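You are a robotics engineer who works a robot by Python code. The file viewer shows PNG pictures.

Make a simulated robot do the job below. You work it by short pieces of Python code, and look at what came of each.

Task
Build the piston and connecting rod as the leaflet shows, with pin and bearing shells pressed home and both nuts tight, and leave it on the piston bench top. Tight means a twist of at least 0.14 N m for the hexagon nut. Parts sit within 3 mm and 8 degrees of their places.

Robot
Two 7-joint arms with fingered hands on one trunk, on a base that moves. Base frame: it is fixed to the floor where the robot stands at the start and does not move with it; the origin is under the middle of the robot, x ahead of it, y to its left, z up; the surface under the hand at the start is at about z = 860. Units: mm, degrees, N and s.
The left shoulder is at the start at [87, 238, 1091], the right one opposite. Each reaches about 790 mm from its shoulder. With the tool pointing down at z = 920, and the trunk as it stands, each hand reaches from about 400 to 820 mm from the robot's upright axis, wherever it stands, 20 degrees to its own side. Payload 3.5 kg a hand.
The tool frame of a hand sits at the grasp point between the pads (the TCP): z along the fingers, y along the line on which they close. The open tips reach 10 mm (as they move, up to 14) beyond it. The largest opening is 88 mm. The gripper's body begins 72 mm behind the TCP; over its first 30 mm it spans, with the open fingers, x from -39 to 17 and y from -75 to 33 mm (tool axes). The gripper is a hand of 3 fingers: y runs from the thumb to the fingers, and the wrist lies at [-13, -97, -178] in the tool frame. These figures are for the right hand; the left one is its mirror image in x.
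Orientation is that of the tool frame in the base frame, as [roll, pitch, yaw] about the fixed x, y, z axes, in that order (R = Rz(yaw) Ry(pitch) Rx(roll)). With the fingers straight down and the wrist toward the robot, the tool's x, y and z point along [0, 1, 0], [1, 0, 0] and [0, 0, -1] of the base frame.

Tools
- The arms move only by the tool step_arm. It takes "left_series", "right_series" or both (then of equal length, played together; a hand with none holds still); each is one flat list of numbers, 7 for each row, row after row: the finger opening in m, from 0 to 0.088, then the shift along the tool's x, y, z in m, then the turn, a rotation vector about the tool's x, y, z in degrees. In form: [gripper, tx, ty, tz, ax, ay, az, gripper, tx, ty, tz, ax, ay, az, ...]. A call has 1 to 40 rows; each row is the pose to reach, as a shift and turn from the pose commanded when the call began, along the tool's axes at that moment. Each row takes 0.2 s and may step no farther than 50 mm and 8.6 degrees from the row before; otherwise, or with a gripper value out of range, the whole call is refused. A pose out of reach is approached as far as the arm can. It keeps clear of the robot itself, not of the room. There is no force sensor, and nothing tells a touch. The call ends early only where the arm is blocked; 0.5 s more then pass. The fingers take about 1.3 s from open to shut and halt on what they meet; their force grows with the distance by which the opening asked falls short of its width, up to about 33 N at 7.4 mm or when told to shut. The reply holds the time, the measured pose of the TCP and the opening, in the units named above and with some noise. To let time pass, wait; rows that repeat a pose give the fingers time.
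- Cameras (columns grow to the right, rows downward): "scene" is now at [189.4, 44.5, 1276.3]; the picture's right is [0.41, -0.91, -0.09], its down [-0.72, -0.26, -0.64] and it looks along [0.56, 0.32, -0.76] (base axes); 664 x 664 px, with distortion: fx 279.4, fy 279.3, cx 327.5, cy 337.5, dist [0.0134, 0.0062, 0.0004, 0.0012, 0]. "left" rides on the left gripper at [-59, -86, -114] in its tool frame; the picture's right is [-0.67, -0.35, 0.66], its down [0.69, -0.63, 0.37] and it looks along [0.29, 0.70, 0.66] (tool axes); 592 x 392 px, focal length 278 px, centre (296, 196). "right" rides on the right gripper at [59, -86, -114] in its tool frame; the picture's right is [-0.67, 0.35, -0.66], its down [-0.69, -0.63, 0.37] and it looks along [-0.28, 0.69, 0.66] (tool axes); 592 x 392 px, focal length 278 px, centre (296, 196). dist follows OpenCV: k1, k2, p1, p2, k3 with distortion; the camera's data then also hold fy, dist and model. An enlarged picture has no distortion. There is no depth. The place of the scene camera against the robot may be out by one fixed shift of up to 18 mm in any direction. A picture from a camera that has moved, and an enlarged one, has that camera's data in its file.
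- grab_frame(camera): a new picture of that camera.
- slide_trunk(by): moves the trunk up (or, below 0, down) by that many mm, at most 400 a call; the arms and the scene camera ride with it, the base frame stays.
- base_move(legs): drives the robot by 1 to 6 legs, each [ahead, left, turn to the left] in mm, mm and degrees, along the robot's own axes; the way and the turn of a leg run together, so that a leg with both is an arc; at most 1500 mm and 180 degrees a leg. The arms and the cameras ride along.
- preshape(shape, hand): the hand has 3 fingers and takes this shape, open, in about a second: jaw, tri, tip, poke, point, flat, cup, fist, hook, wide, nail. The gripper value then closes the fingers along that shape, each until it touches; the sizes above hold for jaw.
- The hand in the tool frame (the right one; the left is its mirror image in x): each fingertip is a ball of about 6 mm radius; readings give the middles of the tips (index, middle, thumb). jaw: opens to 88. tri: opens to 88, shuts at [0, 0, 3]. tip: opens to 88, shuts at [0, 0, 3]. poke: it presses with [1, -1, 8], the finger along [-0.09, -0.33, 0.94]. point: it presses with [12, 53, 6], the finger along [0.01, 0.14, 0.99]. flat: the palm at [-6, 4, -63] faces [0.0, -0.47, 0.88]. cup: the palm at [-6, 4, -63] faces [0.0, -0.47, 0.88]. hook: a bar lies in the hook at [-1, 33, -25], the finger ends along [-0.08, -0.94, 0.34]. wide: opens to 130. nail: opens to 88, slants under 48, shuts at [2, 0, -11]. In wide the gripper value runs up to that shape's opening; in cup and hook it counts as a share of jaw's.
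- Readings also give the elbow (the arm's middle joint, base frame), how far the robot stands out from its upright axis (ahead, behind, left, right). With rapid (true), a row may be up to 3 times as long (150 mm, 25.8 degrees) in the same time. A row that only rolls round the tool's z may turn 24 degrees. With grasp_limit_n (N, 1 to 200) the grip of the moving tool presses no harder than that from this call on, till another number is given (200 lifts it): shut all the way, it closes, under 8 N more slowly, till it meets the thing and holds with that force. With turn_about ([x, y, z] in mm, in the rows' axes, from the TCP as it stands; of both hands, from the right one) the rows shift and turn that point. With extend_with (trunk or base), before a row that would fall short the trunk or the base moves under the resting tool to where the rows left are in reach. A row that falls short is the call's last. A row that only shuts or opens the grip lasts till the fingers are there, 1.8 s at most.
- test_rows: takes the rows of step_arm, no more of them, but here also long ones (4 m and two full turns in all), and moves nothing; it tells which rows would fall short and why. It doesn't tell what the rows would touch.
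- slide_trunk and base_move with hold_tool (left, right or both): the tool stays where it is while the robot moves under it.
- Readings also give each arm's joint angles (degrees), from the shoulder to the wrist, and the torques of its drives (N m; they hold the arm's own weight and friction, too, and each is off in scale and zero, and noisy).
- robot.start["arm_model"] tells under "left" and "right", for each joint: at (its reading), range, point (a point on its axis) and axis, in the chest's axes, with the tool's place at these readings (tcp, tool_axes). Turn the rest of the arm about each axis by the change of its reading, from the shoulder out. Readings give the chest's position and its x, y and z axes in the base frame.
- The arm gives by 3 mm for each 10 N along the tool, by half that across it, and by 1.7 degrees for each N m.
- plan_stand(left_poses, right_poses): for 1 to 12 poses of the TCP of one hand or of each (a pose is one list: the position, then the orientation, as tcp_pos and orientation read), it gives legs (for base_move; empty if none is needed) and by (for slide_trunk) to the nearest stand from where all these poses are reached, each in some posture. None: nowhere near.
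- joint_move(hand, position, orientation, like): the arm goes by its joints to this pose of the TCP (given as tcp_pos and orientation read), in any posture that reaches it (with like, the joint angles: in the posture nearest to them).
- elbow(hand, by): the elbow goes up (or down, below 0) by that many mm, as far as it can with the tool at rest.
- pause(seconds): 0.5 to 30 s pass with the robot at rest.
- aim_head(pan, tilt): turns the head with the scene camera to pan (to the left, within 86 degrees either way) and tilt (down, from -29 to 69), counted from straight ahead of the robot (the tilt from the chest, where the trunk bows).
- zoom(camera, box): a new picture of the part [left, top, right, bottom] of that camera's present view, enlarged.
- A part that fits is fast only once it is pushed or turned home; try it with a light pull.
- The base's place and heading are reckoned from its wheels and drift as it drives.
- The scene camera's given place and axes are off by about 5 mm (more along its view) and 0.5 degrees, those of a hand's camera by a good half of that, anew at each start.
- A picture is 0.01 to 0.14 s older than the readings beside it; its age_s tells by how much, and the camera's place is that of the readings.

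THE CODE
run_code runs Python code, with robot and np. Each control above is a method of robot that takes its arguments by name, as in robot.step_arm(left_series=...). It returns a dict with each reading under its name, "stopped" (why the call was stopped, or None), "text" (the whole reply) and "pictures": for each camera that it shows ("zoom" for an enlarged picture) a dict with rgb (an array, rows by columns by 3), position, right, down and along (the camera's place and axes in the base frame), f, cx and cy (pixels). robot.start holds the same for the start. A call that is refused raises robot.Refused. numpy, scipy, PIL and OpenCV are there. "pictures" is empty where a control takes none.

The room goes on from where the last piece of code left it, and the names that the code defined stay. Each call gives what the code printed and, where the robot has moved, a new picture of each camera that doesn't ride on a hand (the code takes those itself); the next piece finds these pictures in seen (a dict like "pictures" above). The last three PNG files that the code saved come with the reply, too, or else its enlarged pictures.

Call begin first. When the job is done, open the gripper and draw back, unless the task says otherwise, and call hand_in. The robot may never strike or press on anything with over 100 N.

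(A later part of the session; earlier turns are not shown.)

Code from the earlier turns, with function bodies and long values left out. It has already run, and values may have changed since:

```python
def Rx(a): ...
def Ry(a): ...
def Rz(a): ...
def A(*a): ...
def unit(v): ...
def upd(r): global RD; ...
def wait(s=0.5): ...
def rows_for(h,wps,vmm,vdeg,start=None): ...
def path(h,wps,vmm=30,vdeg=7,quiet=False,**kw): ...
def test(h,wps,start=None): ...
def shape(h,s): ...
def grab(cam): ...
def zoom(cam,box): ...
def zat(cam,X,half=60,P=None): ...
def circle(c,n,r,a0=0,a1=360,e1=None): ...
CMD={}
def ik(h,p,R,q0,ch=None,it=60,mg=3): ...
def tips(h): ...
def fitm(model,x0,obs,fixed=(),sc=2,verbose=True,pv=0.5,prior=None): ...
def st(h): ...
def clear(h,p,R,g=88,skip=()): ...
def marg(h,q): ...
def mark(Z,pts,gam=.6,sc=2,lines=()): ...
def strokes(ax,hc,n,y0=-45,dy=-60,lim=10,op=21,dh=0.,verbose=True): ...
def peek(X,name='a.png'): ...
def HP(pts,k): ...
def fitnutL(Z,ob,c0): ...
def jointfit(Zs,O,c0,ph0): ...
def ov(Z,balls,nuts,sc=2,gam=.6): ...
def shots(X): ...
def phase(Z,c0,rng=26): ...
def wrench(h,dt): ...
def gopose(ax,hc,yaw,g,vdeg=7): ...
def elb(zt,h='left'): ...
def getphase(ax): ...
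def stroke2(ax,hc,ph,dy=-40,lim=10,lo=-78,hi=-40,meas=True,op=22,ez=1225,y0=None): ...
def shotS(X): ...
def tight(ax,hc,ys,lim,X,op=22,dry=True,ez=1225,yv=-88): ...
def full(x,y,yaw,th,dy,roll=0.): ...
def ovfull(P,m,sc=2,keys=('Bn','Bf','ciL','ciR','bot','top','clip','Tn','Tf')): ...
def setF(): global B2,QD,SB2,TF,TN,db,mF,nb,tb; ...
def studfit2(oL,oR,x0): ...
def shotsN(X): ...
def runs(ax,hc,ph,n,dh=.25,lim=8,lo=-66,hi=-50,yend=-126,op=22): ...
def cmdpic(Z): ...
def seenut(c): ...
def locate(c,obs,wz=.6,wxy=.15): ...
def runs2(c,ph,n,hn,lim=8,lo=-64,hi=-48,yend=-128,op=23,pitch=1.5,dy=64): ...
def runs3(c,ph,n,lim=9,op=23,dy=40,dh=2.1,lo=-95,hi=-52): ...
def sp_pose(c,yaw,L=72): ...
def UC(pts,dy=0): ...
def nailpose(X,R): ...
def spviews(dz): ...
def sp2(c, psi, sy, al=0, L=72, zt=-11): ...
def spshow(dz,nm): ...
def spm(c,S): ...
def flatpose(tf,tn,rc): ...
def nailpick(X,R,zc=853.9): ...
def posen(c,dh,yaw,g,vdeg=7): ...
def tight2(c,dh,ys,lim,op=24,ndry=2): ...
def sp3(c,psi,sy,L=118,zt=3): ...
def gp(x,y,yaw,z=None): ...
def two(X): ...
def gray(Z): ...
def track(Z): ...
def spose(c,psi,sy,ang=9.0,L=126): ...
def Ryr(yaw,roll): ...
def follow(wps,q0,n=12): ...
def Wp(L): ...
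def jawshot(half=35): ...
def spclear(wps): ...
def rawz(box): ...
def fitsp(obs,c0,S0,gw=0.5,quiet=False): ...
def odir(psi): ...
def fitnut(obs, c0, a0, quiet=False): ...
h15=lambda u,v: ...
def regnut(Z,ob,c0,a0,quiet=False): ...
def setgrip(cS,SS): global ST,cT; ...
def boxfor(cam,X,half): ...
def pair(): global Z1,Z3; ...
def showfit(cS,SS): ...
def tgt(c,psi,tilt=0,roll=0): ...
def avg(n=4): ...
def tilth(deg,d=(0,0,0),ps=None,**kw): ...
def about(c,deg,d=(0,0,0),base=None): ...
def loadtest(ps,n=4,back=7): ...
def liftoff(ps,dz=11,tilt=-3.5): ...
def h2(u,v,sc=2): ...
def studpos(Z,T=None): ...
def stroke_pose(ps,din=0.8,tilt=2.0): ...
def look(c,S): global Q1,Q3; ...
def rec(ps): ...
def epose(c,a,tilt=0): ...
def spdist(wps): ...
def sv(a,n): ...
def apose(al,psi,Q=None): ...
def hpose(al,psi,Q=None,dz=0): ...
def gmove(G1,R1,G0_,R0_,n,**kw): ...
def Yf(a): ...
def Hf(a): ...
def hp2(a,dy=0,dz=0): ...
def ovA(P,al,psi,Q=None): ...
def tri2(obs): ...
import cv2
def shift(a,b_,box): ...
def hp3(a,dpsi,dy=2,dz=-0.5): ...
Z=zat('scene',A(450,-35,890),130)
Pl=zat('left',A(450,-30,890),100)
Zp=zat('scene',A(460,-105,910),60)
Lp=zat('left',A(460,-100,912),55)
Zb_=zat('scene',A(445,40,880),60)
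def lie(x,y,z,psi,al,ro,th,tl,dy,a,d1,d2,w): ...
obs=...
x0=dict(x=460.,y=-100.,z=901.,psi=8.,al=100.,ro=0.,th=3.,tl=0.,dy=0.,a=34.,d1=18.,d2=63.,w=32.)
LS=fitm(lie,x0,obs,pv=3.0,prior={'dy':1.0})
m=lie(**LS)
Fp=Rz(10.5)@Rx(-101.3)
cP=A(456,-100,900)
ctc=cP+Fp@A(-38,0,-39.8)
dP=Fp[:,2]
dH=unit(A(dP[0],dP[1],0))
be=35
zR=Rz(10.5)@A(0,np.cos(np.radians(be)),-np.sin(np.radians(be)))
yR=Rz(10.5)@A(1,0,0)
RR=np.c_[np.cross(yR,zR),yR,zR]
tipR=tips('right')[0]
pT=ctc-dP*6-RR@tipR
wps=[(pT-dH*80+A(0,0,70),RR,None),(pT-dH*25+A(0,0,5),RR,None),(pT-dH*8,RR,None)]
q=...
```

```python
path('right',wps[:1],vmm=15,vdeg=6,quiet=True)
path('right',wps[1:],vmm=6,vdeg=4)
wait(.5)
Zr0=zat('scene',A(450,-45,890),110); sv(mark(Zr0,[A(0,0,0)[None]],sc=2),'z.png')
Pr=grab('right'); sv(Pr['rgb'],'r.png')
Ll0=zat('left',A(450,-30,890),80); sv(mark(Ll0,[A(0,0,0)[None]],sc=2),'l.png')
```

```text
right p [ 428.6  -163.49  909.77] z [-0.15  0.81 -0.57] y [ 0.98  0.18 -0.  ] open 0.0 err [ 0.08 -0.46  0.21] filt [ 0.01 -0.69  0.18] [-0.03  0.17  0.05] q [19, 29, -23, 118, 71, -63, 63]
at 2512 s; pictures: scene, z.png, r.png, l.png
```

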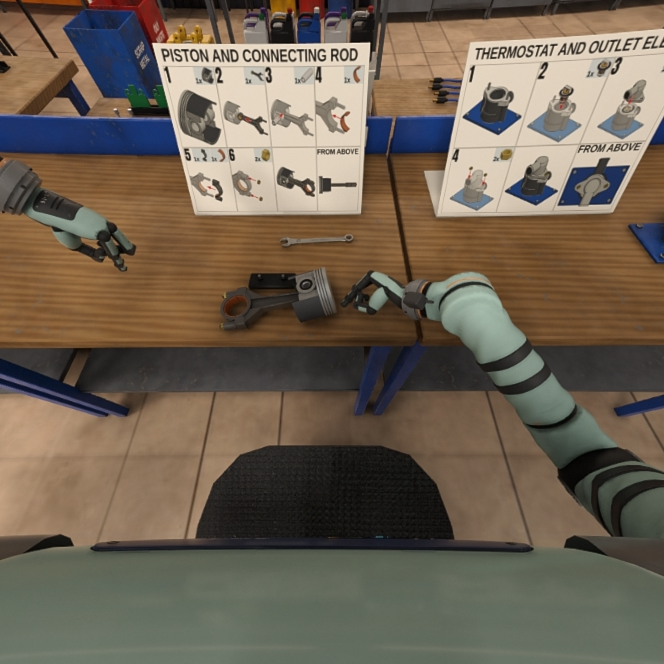

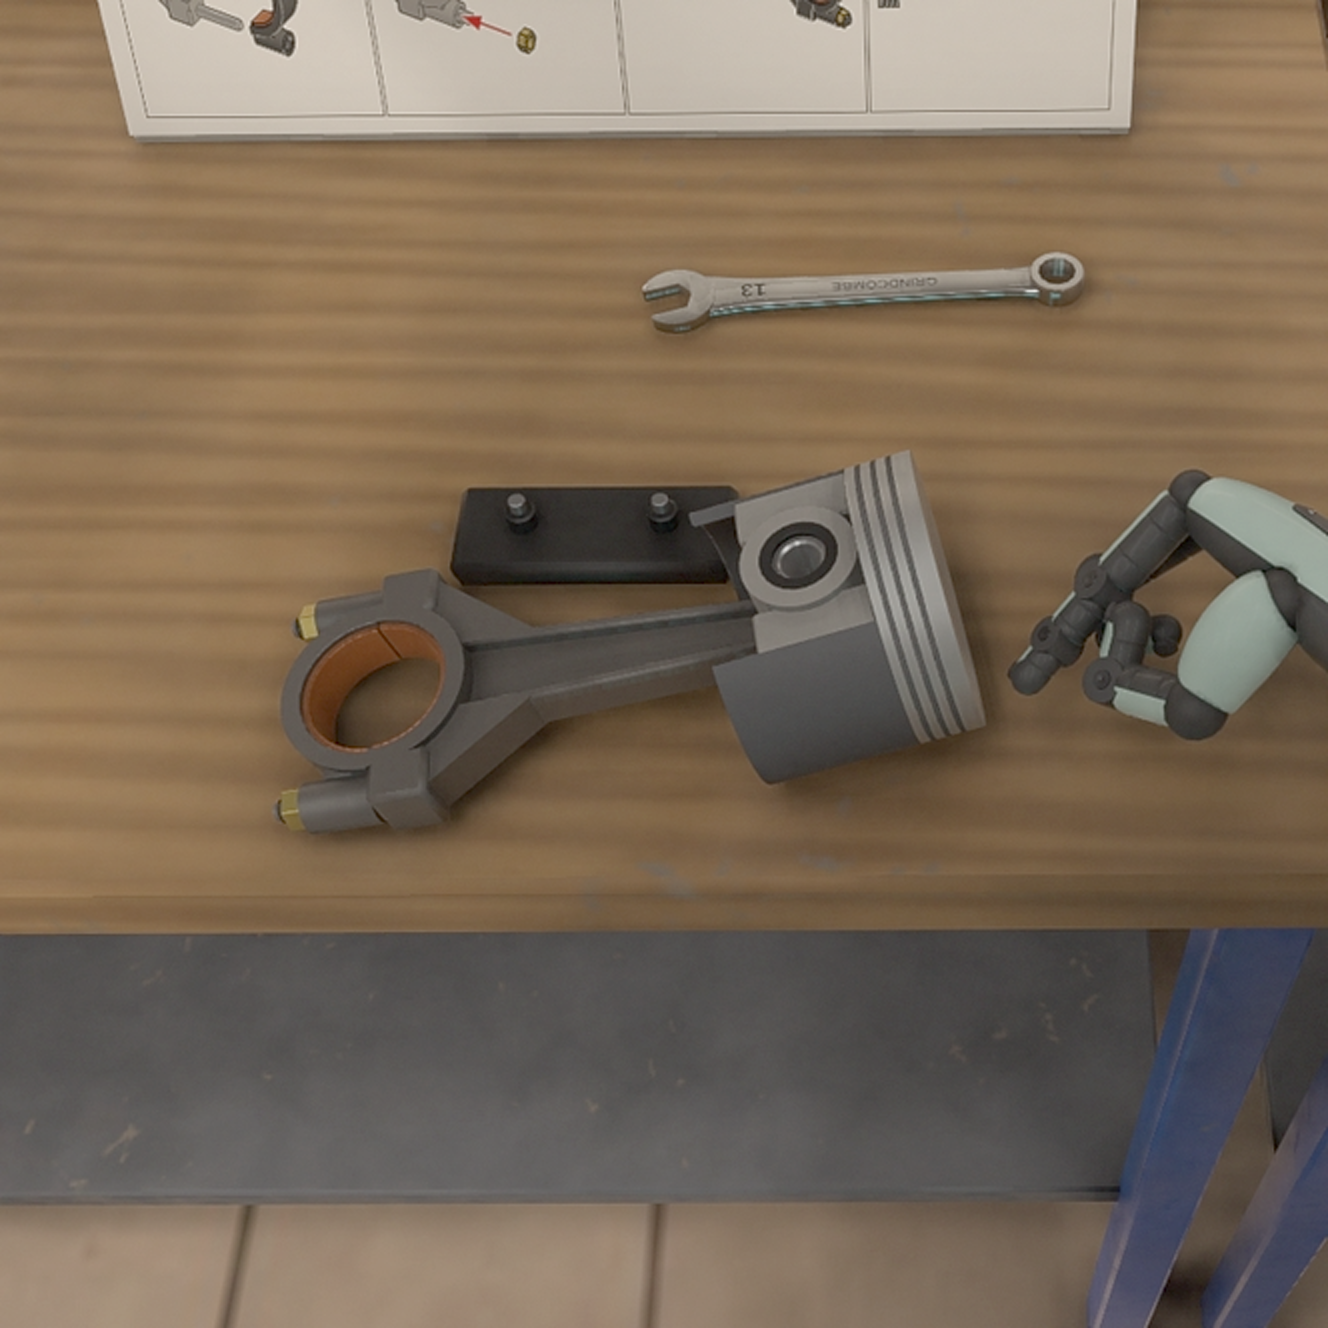

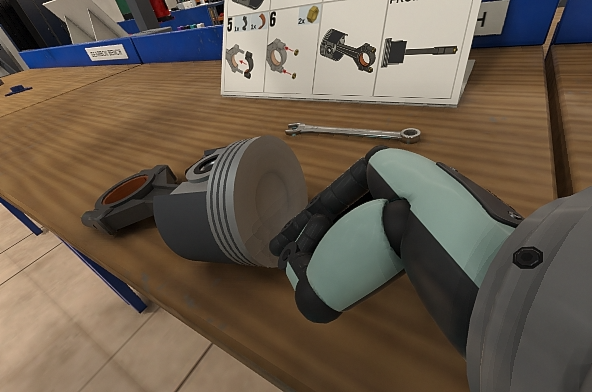

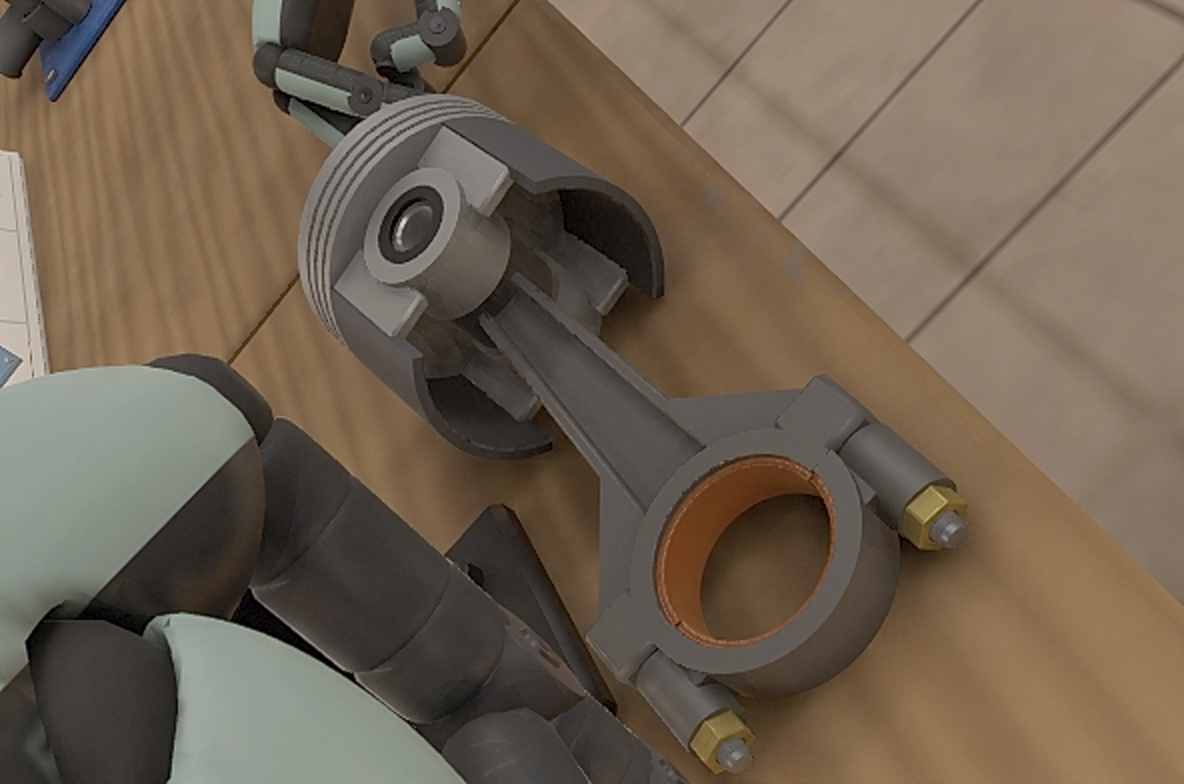

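```python
PP=[((714,668),928),((691,516),928),((873,622),938),((846,470),938),((797,554),937),((757,614),932),((737,506),932)]
PRd=[((290,808),872),((307,622),872),((532,694),892),((378,626),887),((413,790),888),((400,578),888),((465,655),890)]
def bp(P,uv,z):
    d=P['along']+(uv[0]-P['cx'])/P['f']*P['right']+(uv[1]-P['cy'])/P['f']*P['down']; return P['position']+d*(z-P['position'][2])/d[2]
def trk(P0,P1,pts):
    g0=cv2.cvtColor(P0['rgb'],cv2.COLOR_RGB2GRAY); g1=cv2.cvtColor(P1['rgb'],cv2.COLOR_RGB2GRAY)
    u0=np.float32([h2(*p,2) for p,_ in pts]); u1,s,e=cv2.calcOpticalFlowPyrLK(g0,g1,u0[:,None],None,winSize=(15,15),maxLevel=2)
    a=np.array([bp(P0,u,z)[:2] for u,(_,z) in zip(u0,pts)]); b=np.array([bp(P1,u,z)[:2] for u,(_,z) in zip(u1[:,0],pts)])
    k=np.ones(len(a),bool)
    for it in range(3):
        a0=a-a[k].mean(0); b0_=b-b[k].mean(0); th=np.arctan2((a0[k,0]*b0_[k,1]-a0[k,1]*b0_[k,0]).sum(),(a0[k]*b0_[k]).sum())
        r=np.linalg.norm(a0@np.array([[np.cos(th),np.sin(th)],[-np.sin(th),np.cos(th)]])-b0_,axis=1)
        if it<2 and r[k].max()>.35: k[np.argmax(r*k)]=False
    return np.degrees(th),(b[k].mean(0)-a[k].mean(0)),r[k].max()
def hinge():
    Z1=zat('scene',A(450,-45,890),110); a,da,ea=trk(Zr0,Z1,PP); b,db_,eb=trk(Zr0,Z1,PRd)
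    print('piston %.2f'%a,da.round(1),'%.2f'%ea,'| rod %.2f'%b,db_.round(1),'%.2f'%eb,'| hinge %.2f'%(5.8+a-b)); return 5.8+a-b,Z1
s_=-8
while s_<8:
    s_+=1.5 if s_<-2.5 else 1.0
    path('right',[(pT+dH*s_,RR,None)],vmm=1.0,quiet=True)
    print(s_,end=' '); hg,Z1=hinge()
    if hg<2.5: break
st('right')
sv(mark(Z1,[A(0,0,0)[None]],sc=2),'z.png')
```

```text
-6.5 piston 0.01 [ 0. -0.] 0.05 | rod 0.02 [-0. -0.] 0.06 | hinge 5.80
-5.0 piston 0.01 [ 0.  -0.1] 0.07 | rod 0.05 [ 0.  -0.1] 0.16 | hinge 5.75
-3.5 piston 0.01 [ 0. -0.] 0.03 | rod -0.02 [ 0. -0.] 0.07 | hinge 5.83
-2.0 piston 0.01 [ 0. -0.] 0.04 | rod 0.05 [-0.  0.] 0.22 | hinge 5.76
-1.0 piston 0.00 [-0.  0.] 0.06 | rod -0.01 [-0. -0.] 0.11 | hinge 5.82
0.0 piston -0.01 [-0.  0.] 0.08 | rod -0.05 [-0. -0.] 0.21 | hinge 5.84
1.0 piston 0.01 [ 0. -0.] 0.03 | rod -0.01 [-0.  0.] 0.09 | hinge 5.82
2.0 piston 0.03 [ 0. -0.] 0.06 | rod 0.04 [-0. -0.] 0.15 | hinge 5.79
3.0 piston -0.32 [-0.2 -0.1] 0.25 | rod -0.00 [-0.1 -0. ] 0.11 | hinge 5.48
4.0 piston -0.63 [-0.2 -0.1] 0.29 | rod -0.05 [-0. -0.] 0.13 | hinge 5.22
5.0 piston -1.40 [-0.3 -0.1] 0.48 | rod 0.01 [-0.1 -0. ] 0.25 | hinge 4.38
6.0 piston -3.06 [ 1.3 -0.2] 0.30 | rod 0.27 [0.1 0.2] 0.46 | hinge 2.47
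right p [ 425.53 -150.48  909.91] z [-0.15  0.8  -0.58] y [ 0.98  0.18 -0.  ] open 0.0 err [-0.32 -2.1   0.81] filt [-0.51 -1.44  0.32] [-0.12  0.09 -0.04] q [19, 27, -24, 118, 69, -63, 65]
at 2520 s; pictures: scene, z.png
```

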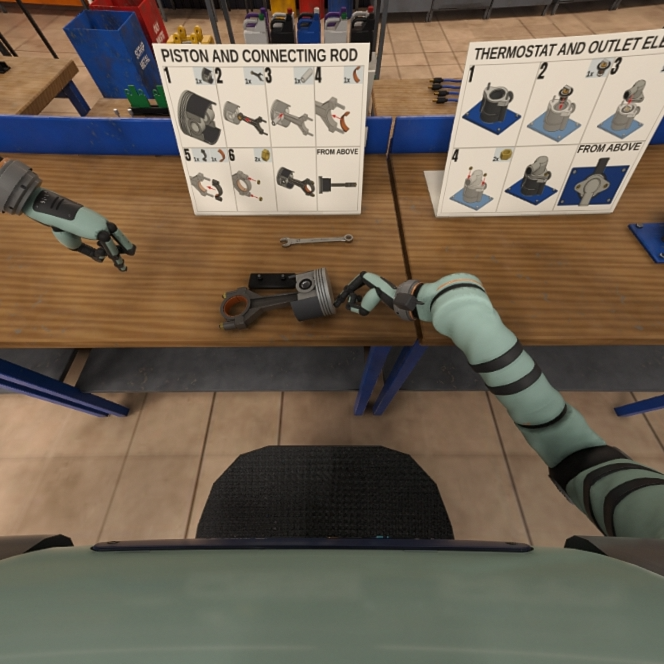

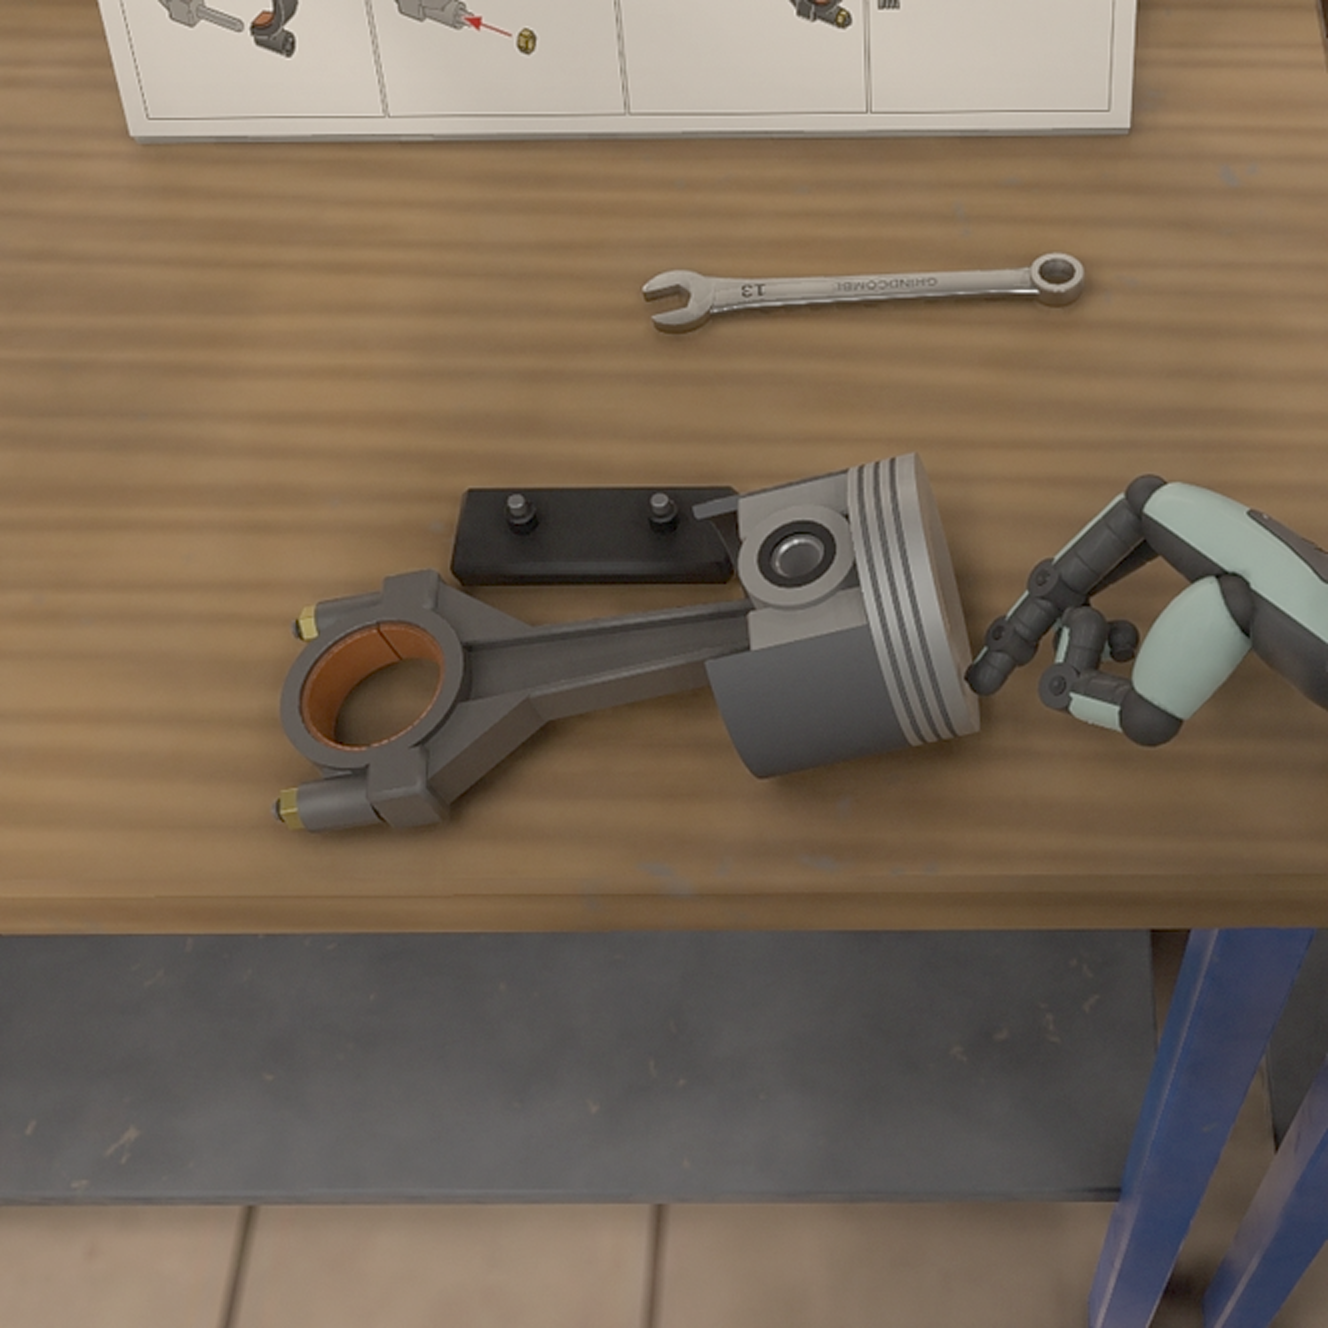

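```python
Zr0=Z1; h0=hg
PP=[((706,661),928),((693,508),928),((869,626),938),((849,472),938),((797,553),937),((750,614),932),((740,499),932)]
def hinge():
    Z1=zat('scene',A(450,-45,890),110); a,da,ea=trk(Zr0,Z1,PP); b,db_,eb=trk(Zr0,Z1,PRd)
    print('piston %.2f'%a,da.round(1),'%.2f'%ea,'| rod %.2f'%b,db_.round(1),'%.2f'%eb,'| hinge %.2f'%(h0+a-b)); return h0+a-b,Z1
wait(.5); hg,Z1=hinge()
while s_<9 and hg>0.8:
    s_+=0.5
    path('right',[(pT+dH*s_,RR,None)],vmm=1.0,quiet=True); wait(.5)
    print(s_,end=' '); hg,Z1=hinge()
path('right',[(pT+dH*(s_-12),RR,None)],vmm=2.0,quiet=True); wait(1)
hg,Z1=hinge()
Zp=zat('scene',A(460,-105,910),60); sv(mark(Zp,[A(0,0,0)[None]],sc=2),'z.png')
Zb_=zat('scene',A(445,20,880),60); sv(mark(Zb_,[A(0,0,0)[None]],sc=2),'b.png')
Ll=zat('left',A(450,-15,885),75); sv(mark(Ll,[A(0,0,0)[None]],sc=2),'l.png')
```

```text
piston -0.12 [-0.7 -0.1] 0.34 | rod 0.15 [-0.3 -0.2] 0.50 | hinge 2.21
6.5 piston -0.35 [-0.5 -0.1] 0.35 | rod -0.17 [-0.  0.] 0.38 | hinge 2.30
7.0 piston -0.50 [-0.4  0.3] 0.27 | rod 0.05 [-0.1 -0. ] 0.28 | hinge 1.92
7.5 piston -1.86 [0.5 0.4] 0.21 | rod 0.16 [0.3 0.2] 0.19 | hinge 0.45
piston -1.65 [0.  0.3] 0.36 | rod 0.15 [-0.   0.1] 0.22 | hinge 0.67
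at 2525 s; pictures: scene, z.png, b.png, l.png
```

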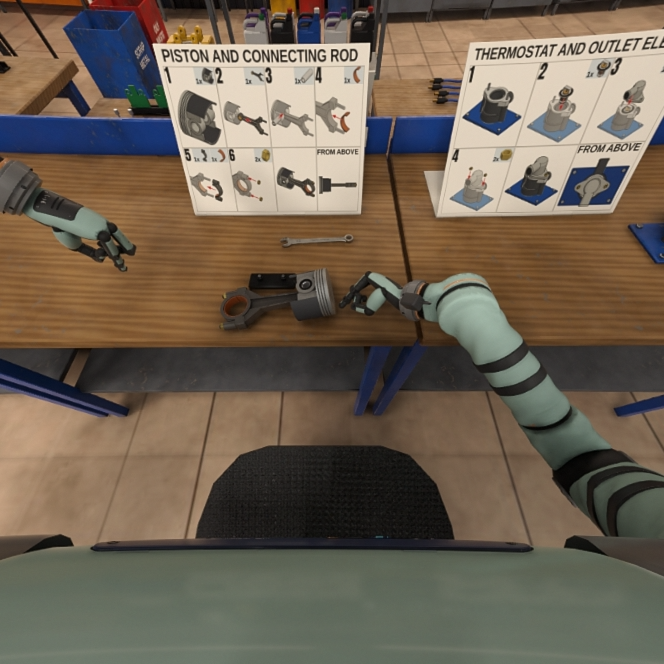

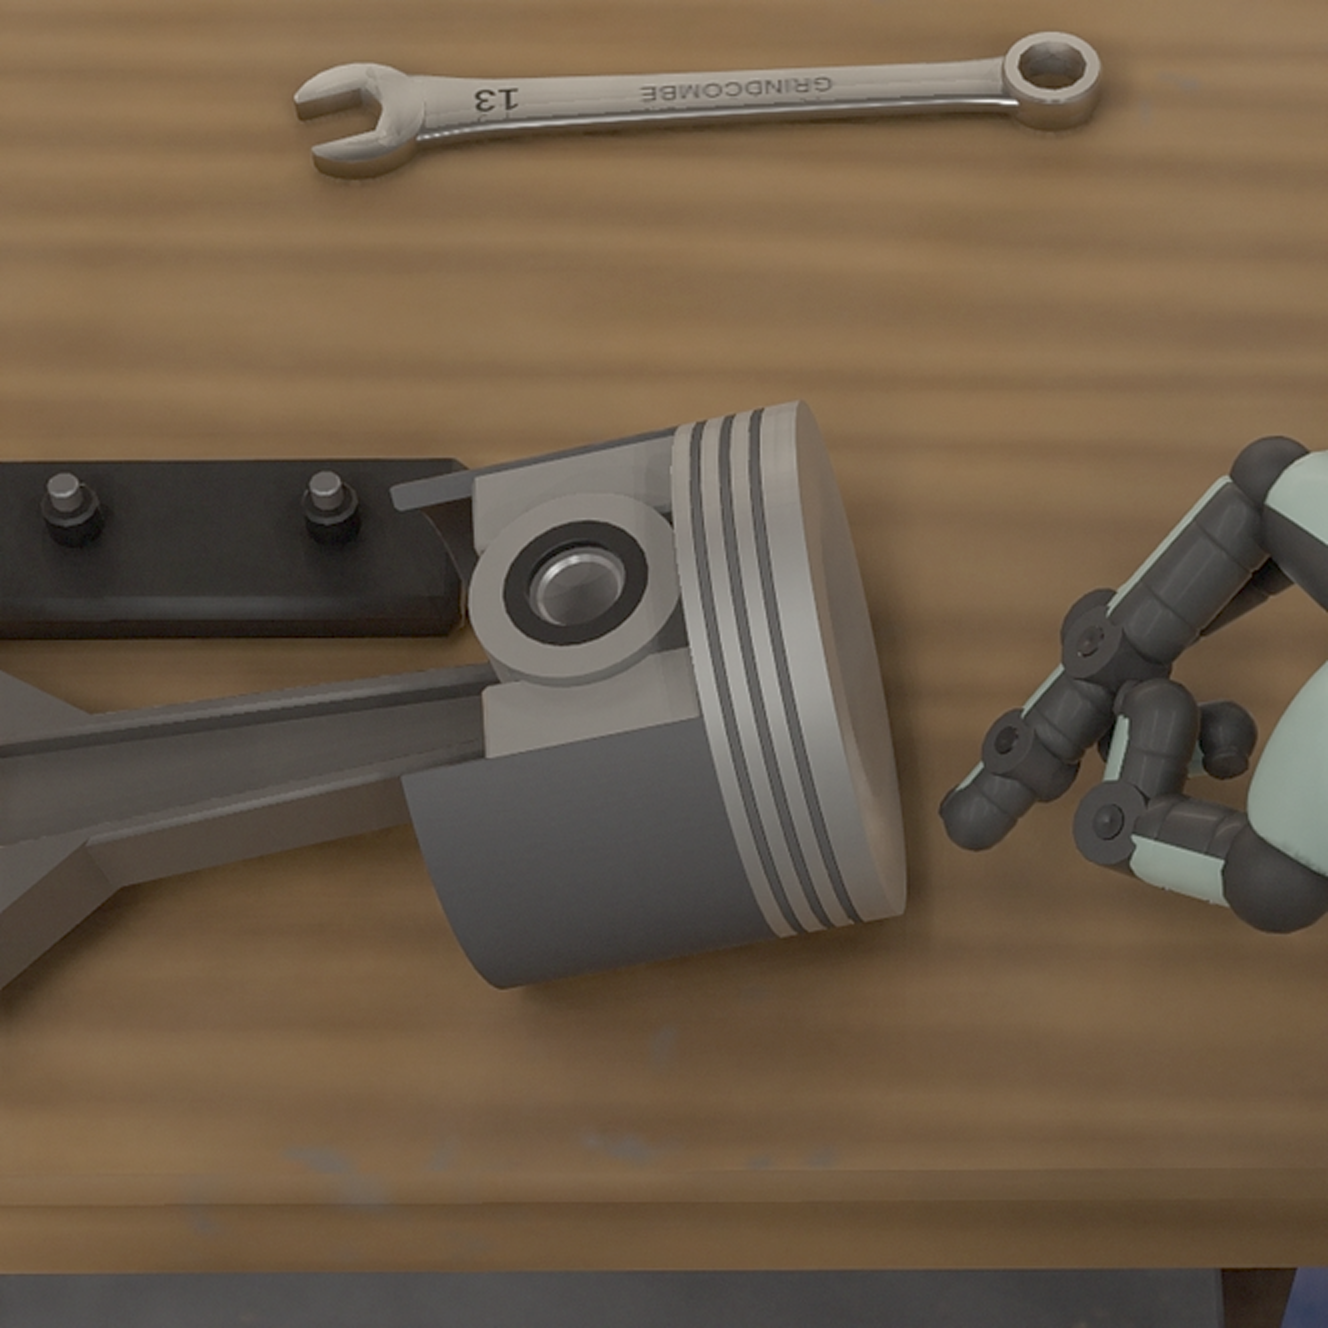

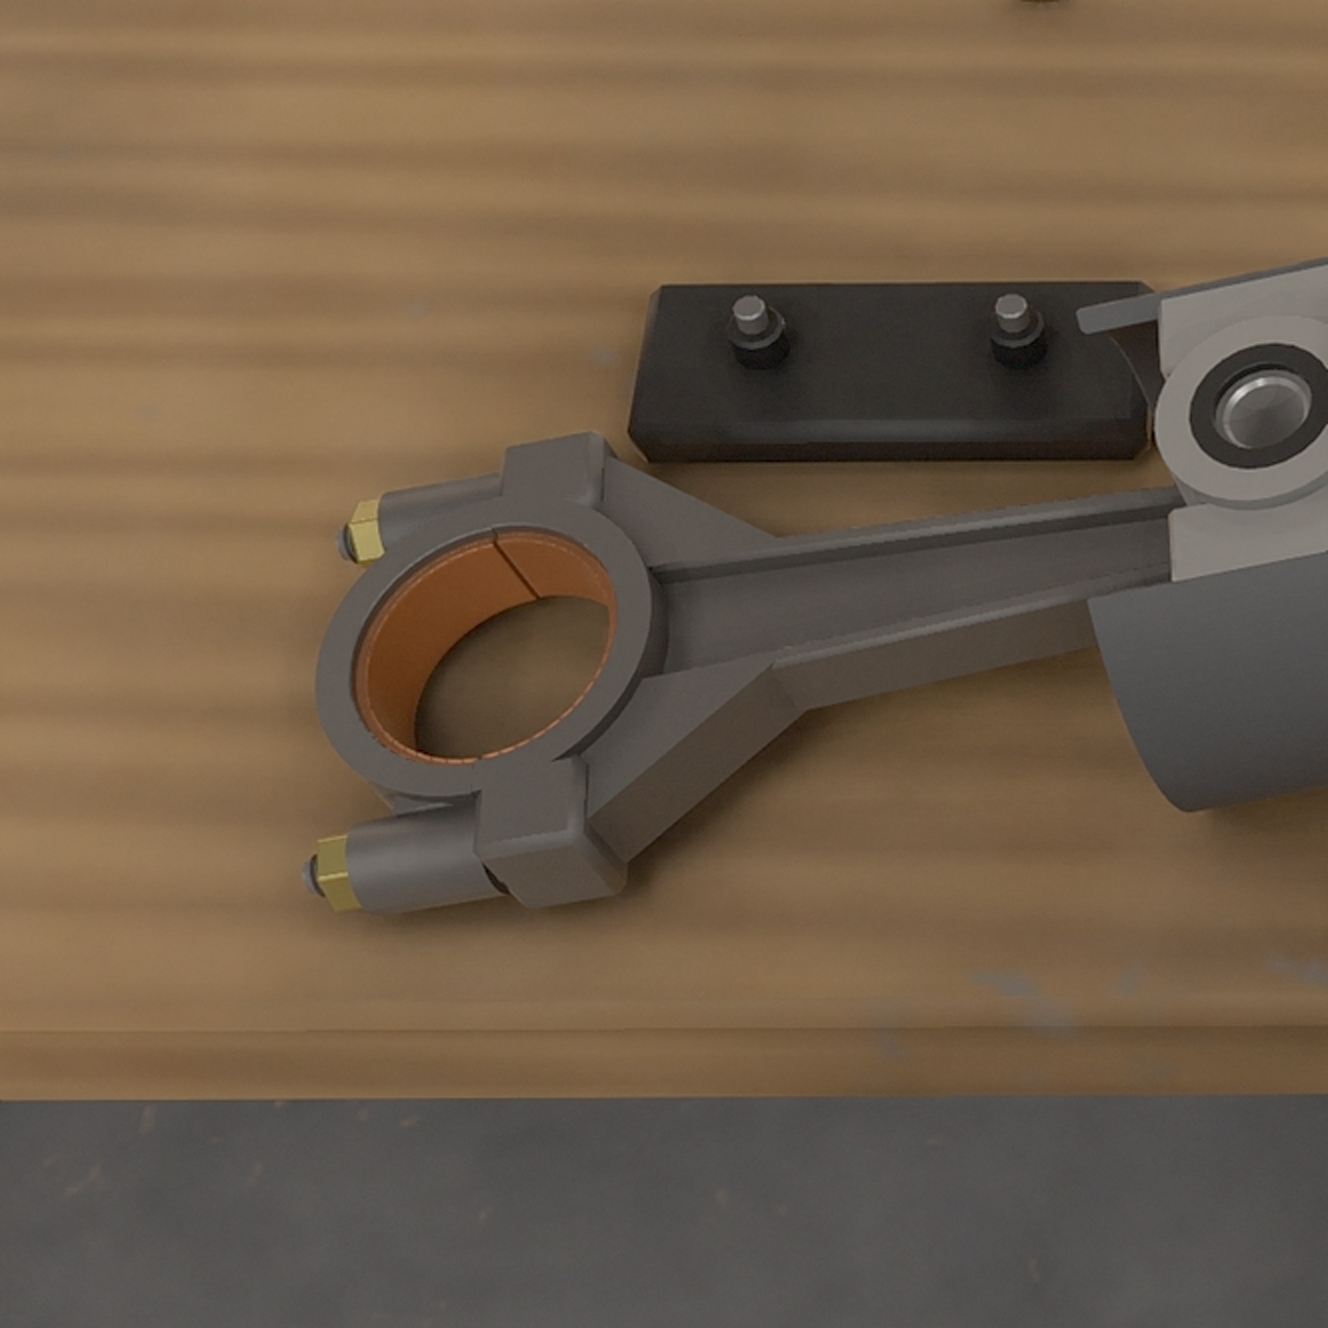

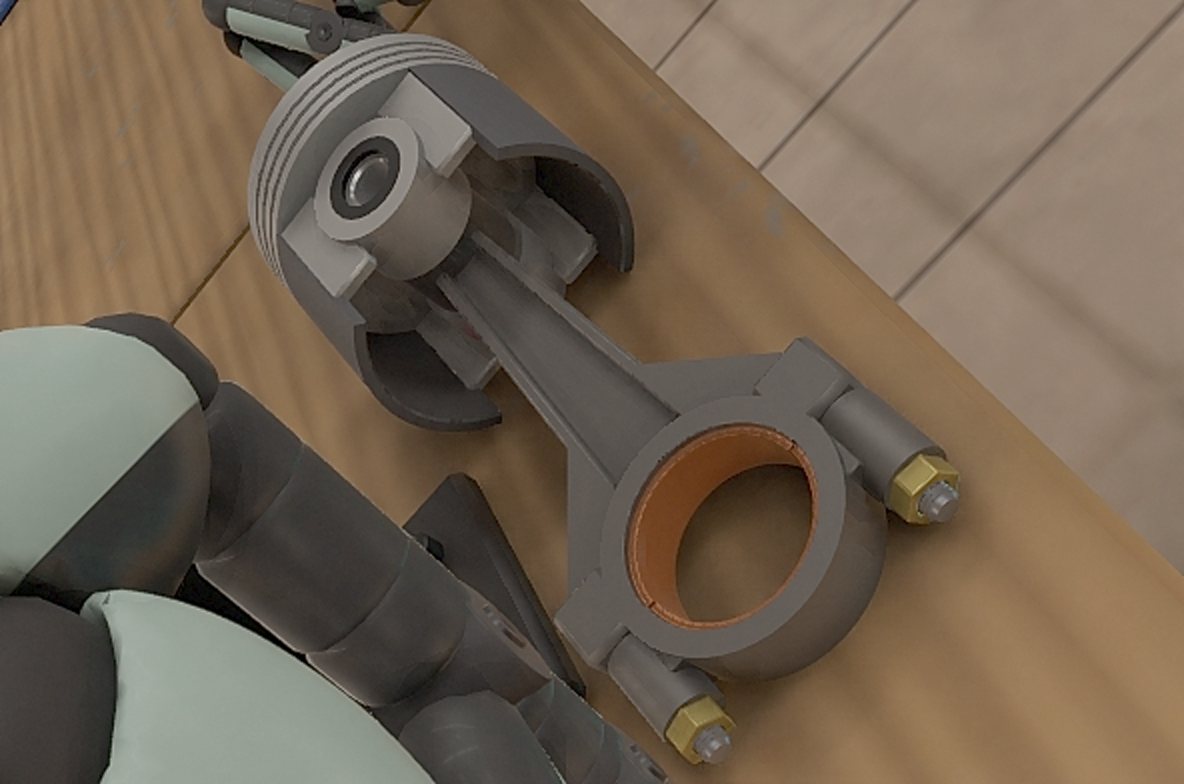

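```python
def lie2(x,y,z,psi,al,ro,th,tl,dy,a,d1,d2,w,hb,ro_,ri_,L,LT,dp):
    F=Rz(psi)@Rx(-al)@Rz(ro); c=A(x,y,z); P=lambda t,n,d: c+F@A(t,n,d-dp); b=np.sqrt(max(45**2-a*a,1))
    S=F@Ry(th)@Rx(-tl); B=c+F@A(0,dy,0)+S@A(0,0,L)
    return dict(nt=P(-a,-b,d2),ft=P(a,-b,d2),nb=P(-a,b,d2),fb=P(a,b,d2),nt1=P(-a,-b,d1),ft1=P(a,-b,d1),ring=P(0,-w,dp),
      belt=circle(P(0,0,d1),F[:,2],45),crown=circle(P(0,0,0),F[:,2],45),skirt=circle(P(0,0,d2),F[:,2],45),
      co=circle(B+S@A(0,-hb,0),S[:,1],ro_),cb=circle(B+S@A(0,hb,0),S[:,1],ro_),ci=circle(B+S@A(0,-hb,0),S[:,1],ri_),Tf=B+S@A(36,0,LT),Tn=B+S@A(-36,0,LT))
obs=[(Zp,'nt',[(403,776)]),(Zp,'ft',[(391,487)]),(Zp,'nt1',[(697,716)]),(Zp,'ft1',[(673,436)]),(Zp,'ring',[(576,582)]),
 (Zp,'belt',[(676,540),(688,655),(778,935)]),(Zp,'crown',[(803,402),(904,912),(800,520),(822,680),(862,830),(862,570)]),(Zp,'skirt',[(432,880),(470,965)]),
 (Ll,'nt',[(499,147)]),(Ll,'ft',[(354,325)]),(Ll,'nb',[(631,270)]),(Ll,'fb',[(501,421)]),(Ll,'nt1',[(410,70)]),(Ll,'ft1',[(283,235)]),(Ll,'ring',[(365,178)]),(Ll,'skirt',[(590,158),(627,205),(385,408),(450,431)]),
 (Zb_,'co',[(316,690),(365,570),(560,511),(651,605),(600,735),(430,795)]),(Zb_,'ci',[(353,685),(410,563),(497,529),(618,620),(556,735),(455,766)]),
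 (Zb_,'Tf',[(341,543)]),(Zb_,'Tn',[(306,877)]),(Zb_,'ring',[(1262,405)]),(Ll,'Tn',[(941,507)]),(Ll,'Tf',[(714,749)]),
 (Ll,'co',[(602,560),(630,467),(720,399),(846,490),(790,618),(690,657)]),(Ll,'ci',[(626,555),(665,465),(745,424),(819,495),(770,600),(700,630)]),(Ll,'cb',[(886,540),(850,635),(770,679)])]
x0=dict(x=456.,y=-100.,z=901.,psi=5.,al=101.,ro=0.,th=.5,tl=-1.,dy=0.5,a=29.6,d1=20.7,d2=71.,w=37.,hb=12.,ro_=31.4,ri_=25.1,L=149.,LT=35.3,dp=39.8)
LS=fitm(lie2,x0,obs,pv=3.0,fixed=('dy',))
print('offset at big end: along pin %.1f, sideways %.1f'%(LS['dy']+LS['L']*np.sin(np.radians(LS['tl'])),LS['L']*np.sin(np.radians(LS['th']))))
```

```text
x=457.68(2.16), y=-99.24(2.16), z=899.81(2.25), psi=4.27(0.09), al=101.53(0.12), ro=-1.78(0.08), th=-0.43(0.09), tl=-2.47(0.14), a=29.69(0.06), d1=21.47(0.15), d2=71.50(0.19), w=36.58(0.15), hb=9.80(0.14), ro_=31.65(0.07), ri_=24.95(0.07), L=150.52(0.23), LT=34.66(0.15), dp=39.64(0.16)
rms [('nt', 0.17), ('ft', 0.35), ('nt1', 0.39), ('ft1', 0.75), ('ring', 0.05), ('belt', 0.71), ('crown', 0.35), ('skirt', 0.36), ('nt', 0.55), ('ft', 0.07), ('nb', 0.16), ('fb', 0.21), ('nt1', 0.2), ('ft1', 0.97), ('ring', 0.04), ('skirt', 0.23), ('co', 1.0), ('ci', 0.57), ('Tf', 0.18), ('Tn', 0.75), ('ring', 0.03), ('Tn', 0.77), ('Tf', 0.68), ('co', 0.18), ('ci', 0.52), ('cb', 1.04)] views [[-0.8, -1.1, -1.9], [0.8, 1.1, 1.9]]
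offset at big end: along pin -6.0, sideways -1.1
at 2525 s; pictures: none, as the robot has not moved
```

```python
Zq0=zat('scene',A(457,-99,936),25)
p,R=CMD['right']
wps=[(p-dH*50+A(0,0,50),R,None),(A(440,-330,1050),R,None)]
print(test('right',wps)); path('right',wps,vmm=15)
p,R=CMD['left']; wps=[(A(450,290,1050),R,None)]
print(test('left',wps)); path('left',wps,vmm=15)
for h in ('right','left'):
    shape(h,'jaw') if shape.__code__.co_varnames[0] in ('h','hand') else shape('jaw',h)
wait(1); Zq1=zat('scene',A(457,-99,936),25); Zr0=zat('scene',A(450,-45,890),110)
wait(30)
Zq2=zat('scene',A(457,-99,936),25); Z1=zat('scene',A(450,-45,890),110)
print(trk(Zr0,Z1,PP),trk(Zr0,Z1,PRd))
st('left'); st('right')
sv(np.hstack([Zq0['rgb'],Zq2['rgb']]),'pin.png'); sv(mark(Z1,[A(0,0,0)[None]],sc=2),'z.png')
```

```text
every row is in reach
right fingertips at the last pose, as now bent (base frame): [[472.0, -13.0, 1050.0], [483.0, -51.0, 1067.0], [480.0, -41.0, 1075.0]]
right p [ 440.19 -330.61 1049.71] z [-0.15  0.8  -0.58] y [ 0.98  0.19 -0.  ] open 0.0 err [ 0.4  -0.33 -0.5 ] filt [ 0.19 -0.61 -0.29] [-0.11  0.04  0.18] q [20, 56, 3, 119, 114, -73, 61]
every row is in reach
left fingertips at the last pose, as now bent (base frame): [[370.0, 595.0, 1047.0], [378.0, 601.0, 1089.0], [366.0, 598.0, 1085.0]]
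left p [ 450.1   290.94 1049.82] z [ 0. -0. -1.] y [ 0. -1.  0.] open 0.1 err [-0.31  1.41 -0.2 ] filt [ 0.1   0.94 -0.18] [-0.   0.   0.2] q [113, 92, -120, 81, -55, 92, 55]
(np.float64(0.00105266843138923), array([-0.01,  0.  ]), np.float64(0.048100942646438084)) (np.float64(-0.010982898907472985), array([-0.02, -0.03]), np.float64(0.09507952489909005))
left p [ 449.97  290.96 1049.76] z [-0.  0. -1.] y [ 0. -1. -0.] open 82.1 err [-0.18  0.98 -0.3 ] filt [-0.03  0.96 -0.24] [0.1 0.  0.2] q [113, 92, -120, 81, -55, 92, 55]
right p [ 439.61 -330.99 1049.61] z [-0.15  0.8  -0.58] y [ 0.98  0.19 -0.  ] open 81.9 err [-1.01 -1.39 -0.5 ] filt [-0.39 -0.99 -0.39] [-0.11  0.04  0.18] q [20, 56, 3, 119, 114, -73, 61]
at 2570 s; pictures: scene, pin.png, z.png
```

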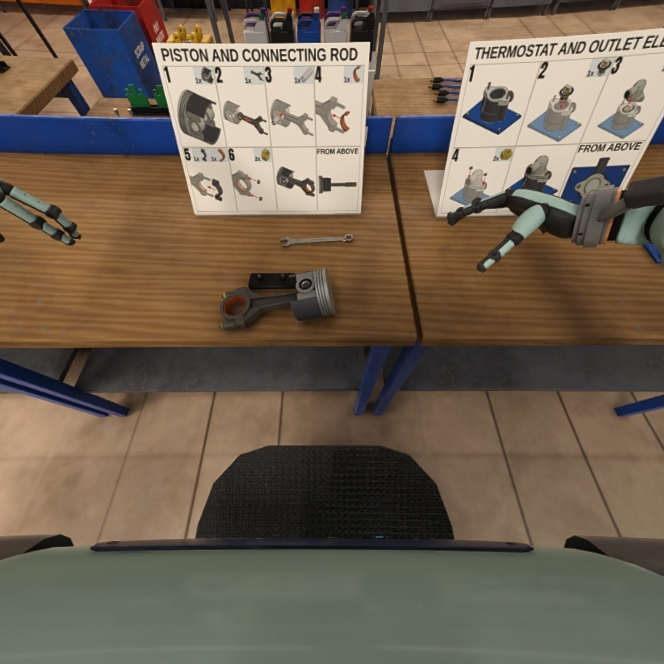

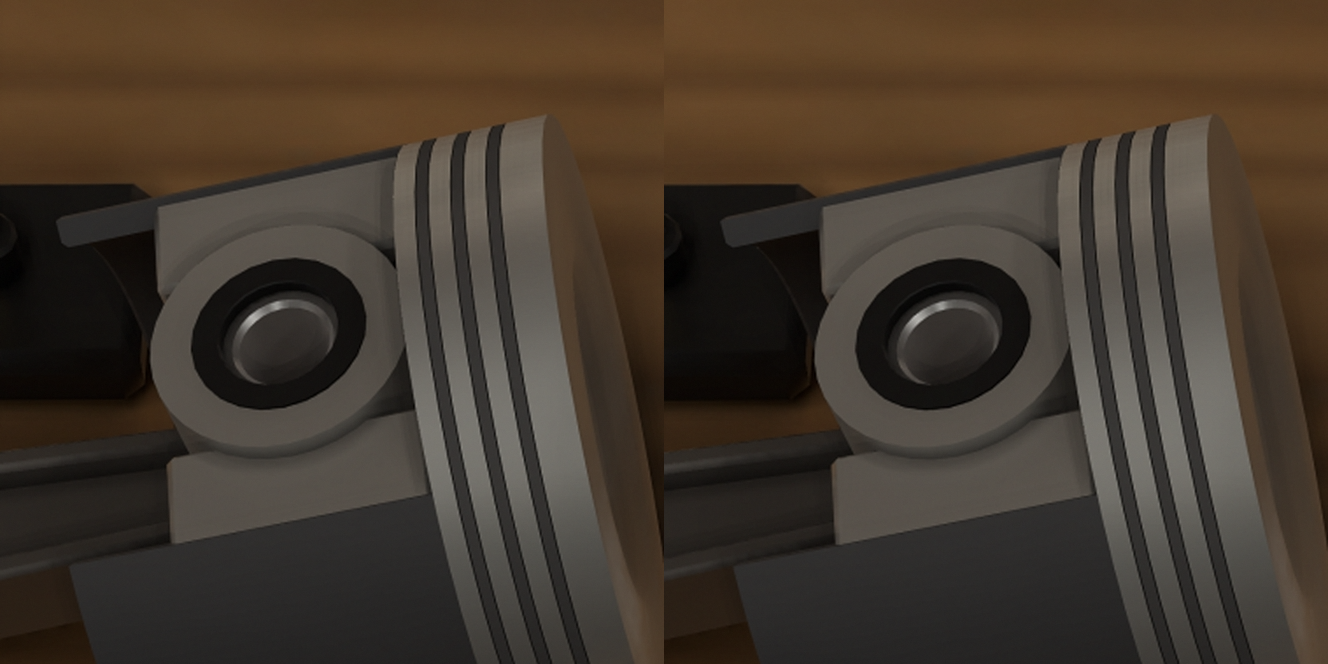

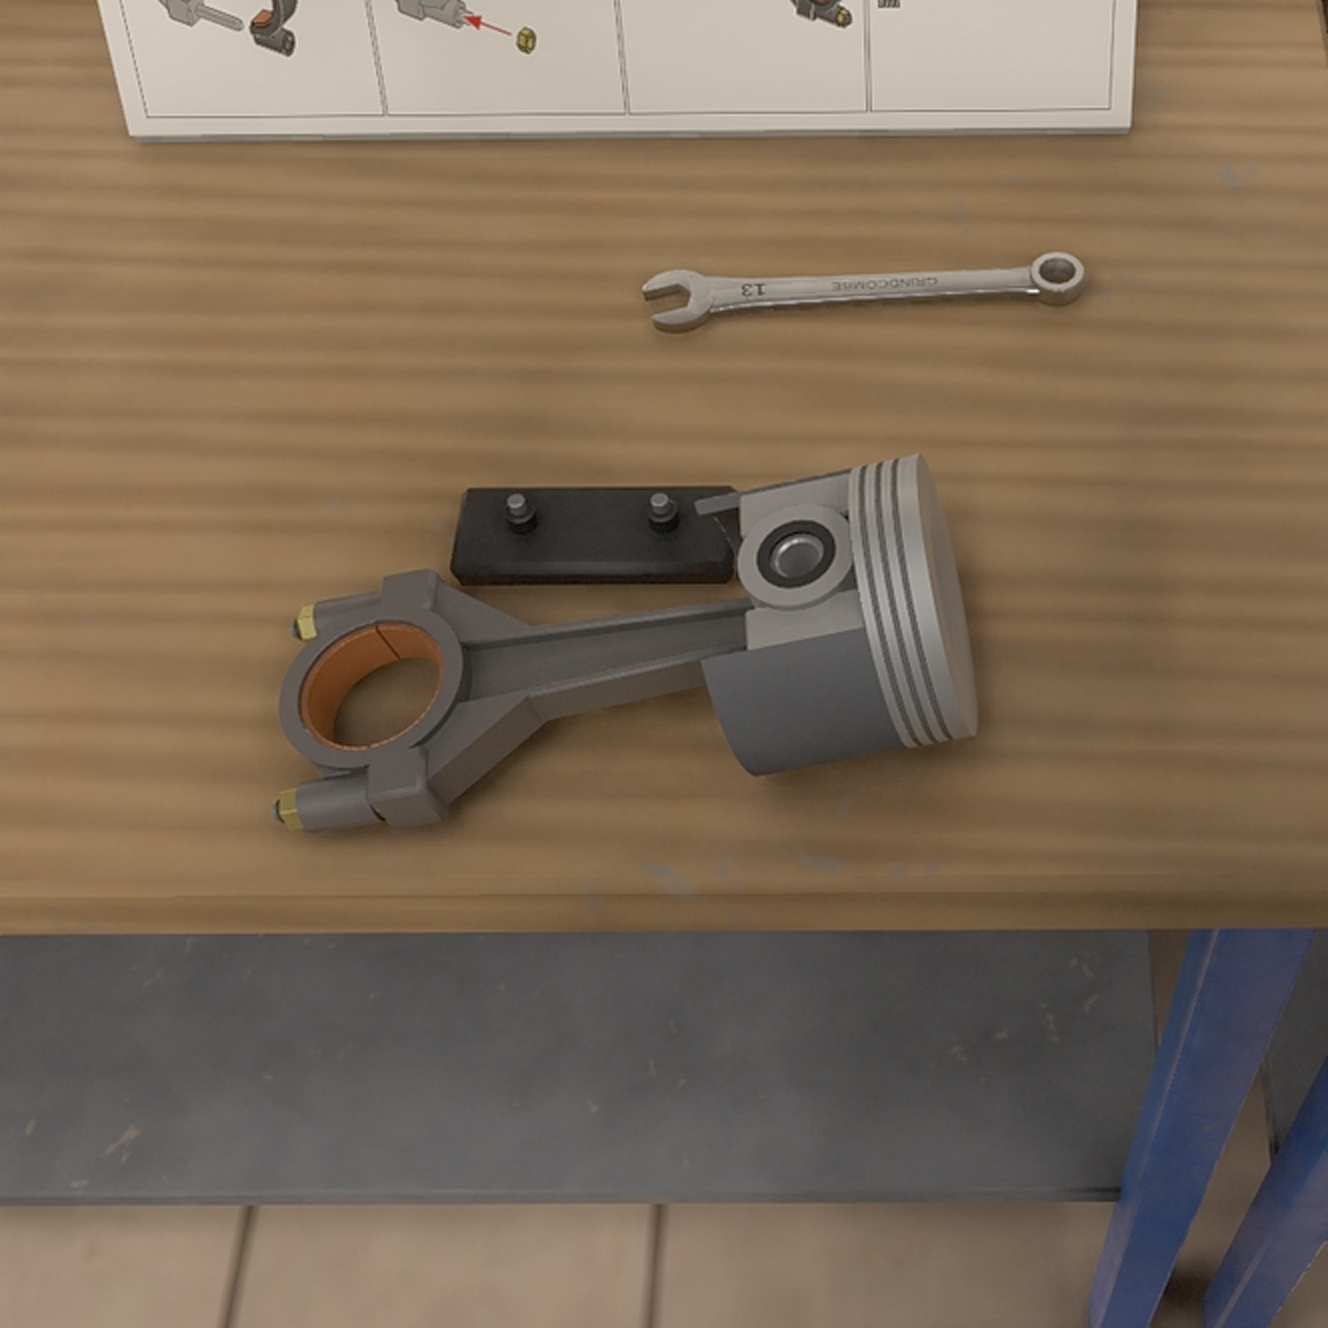

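```python
Za=zoom('scene',[160,60,375,215]); sv(mark(Za,[A(0,0,0)[None]],sc=2),'leaf.png')
```

```text
at 2572 s; pictures: leaf.png
```

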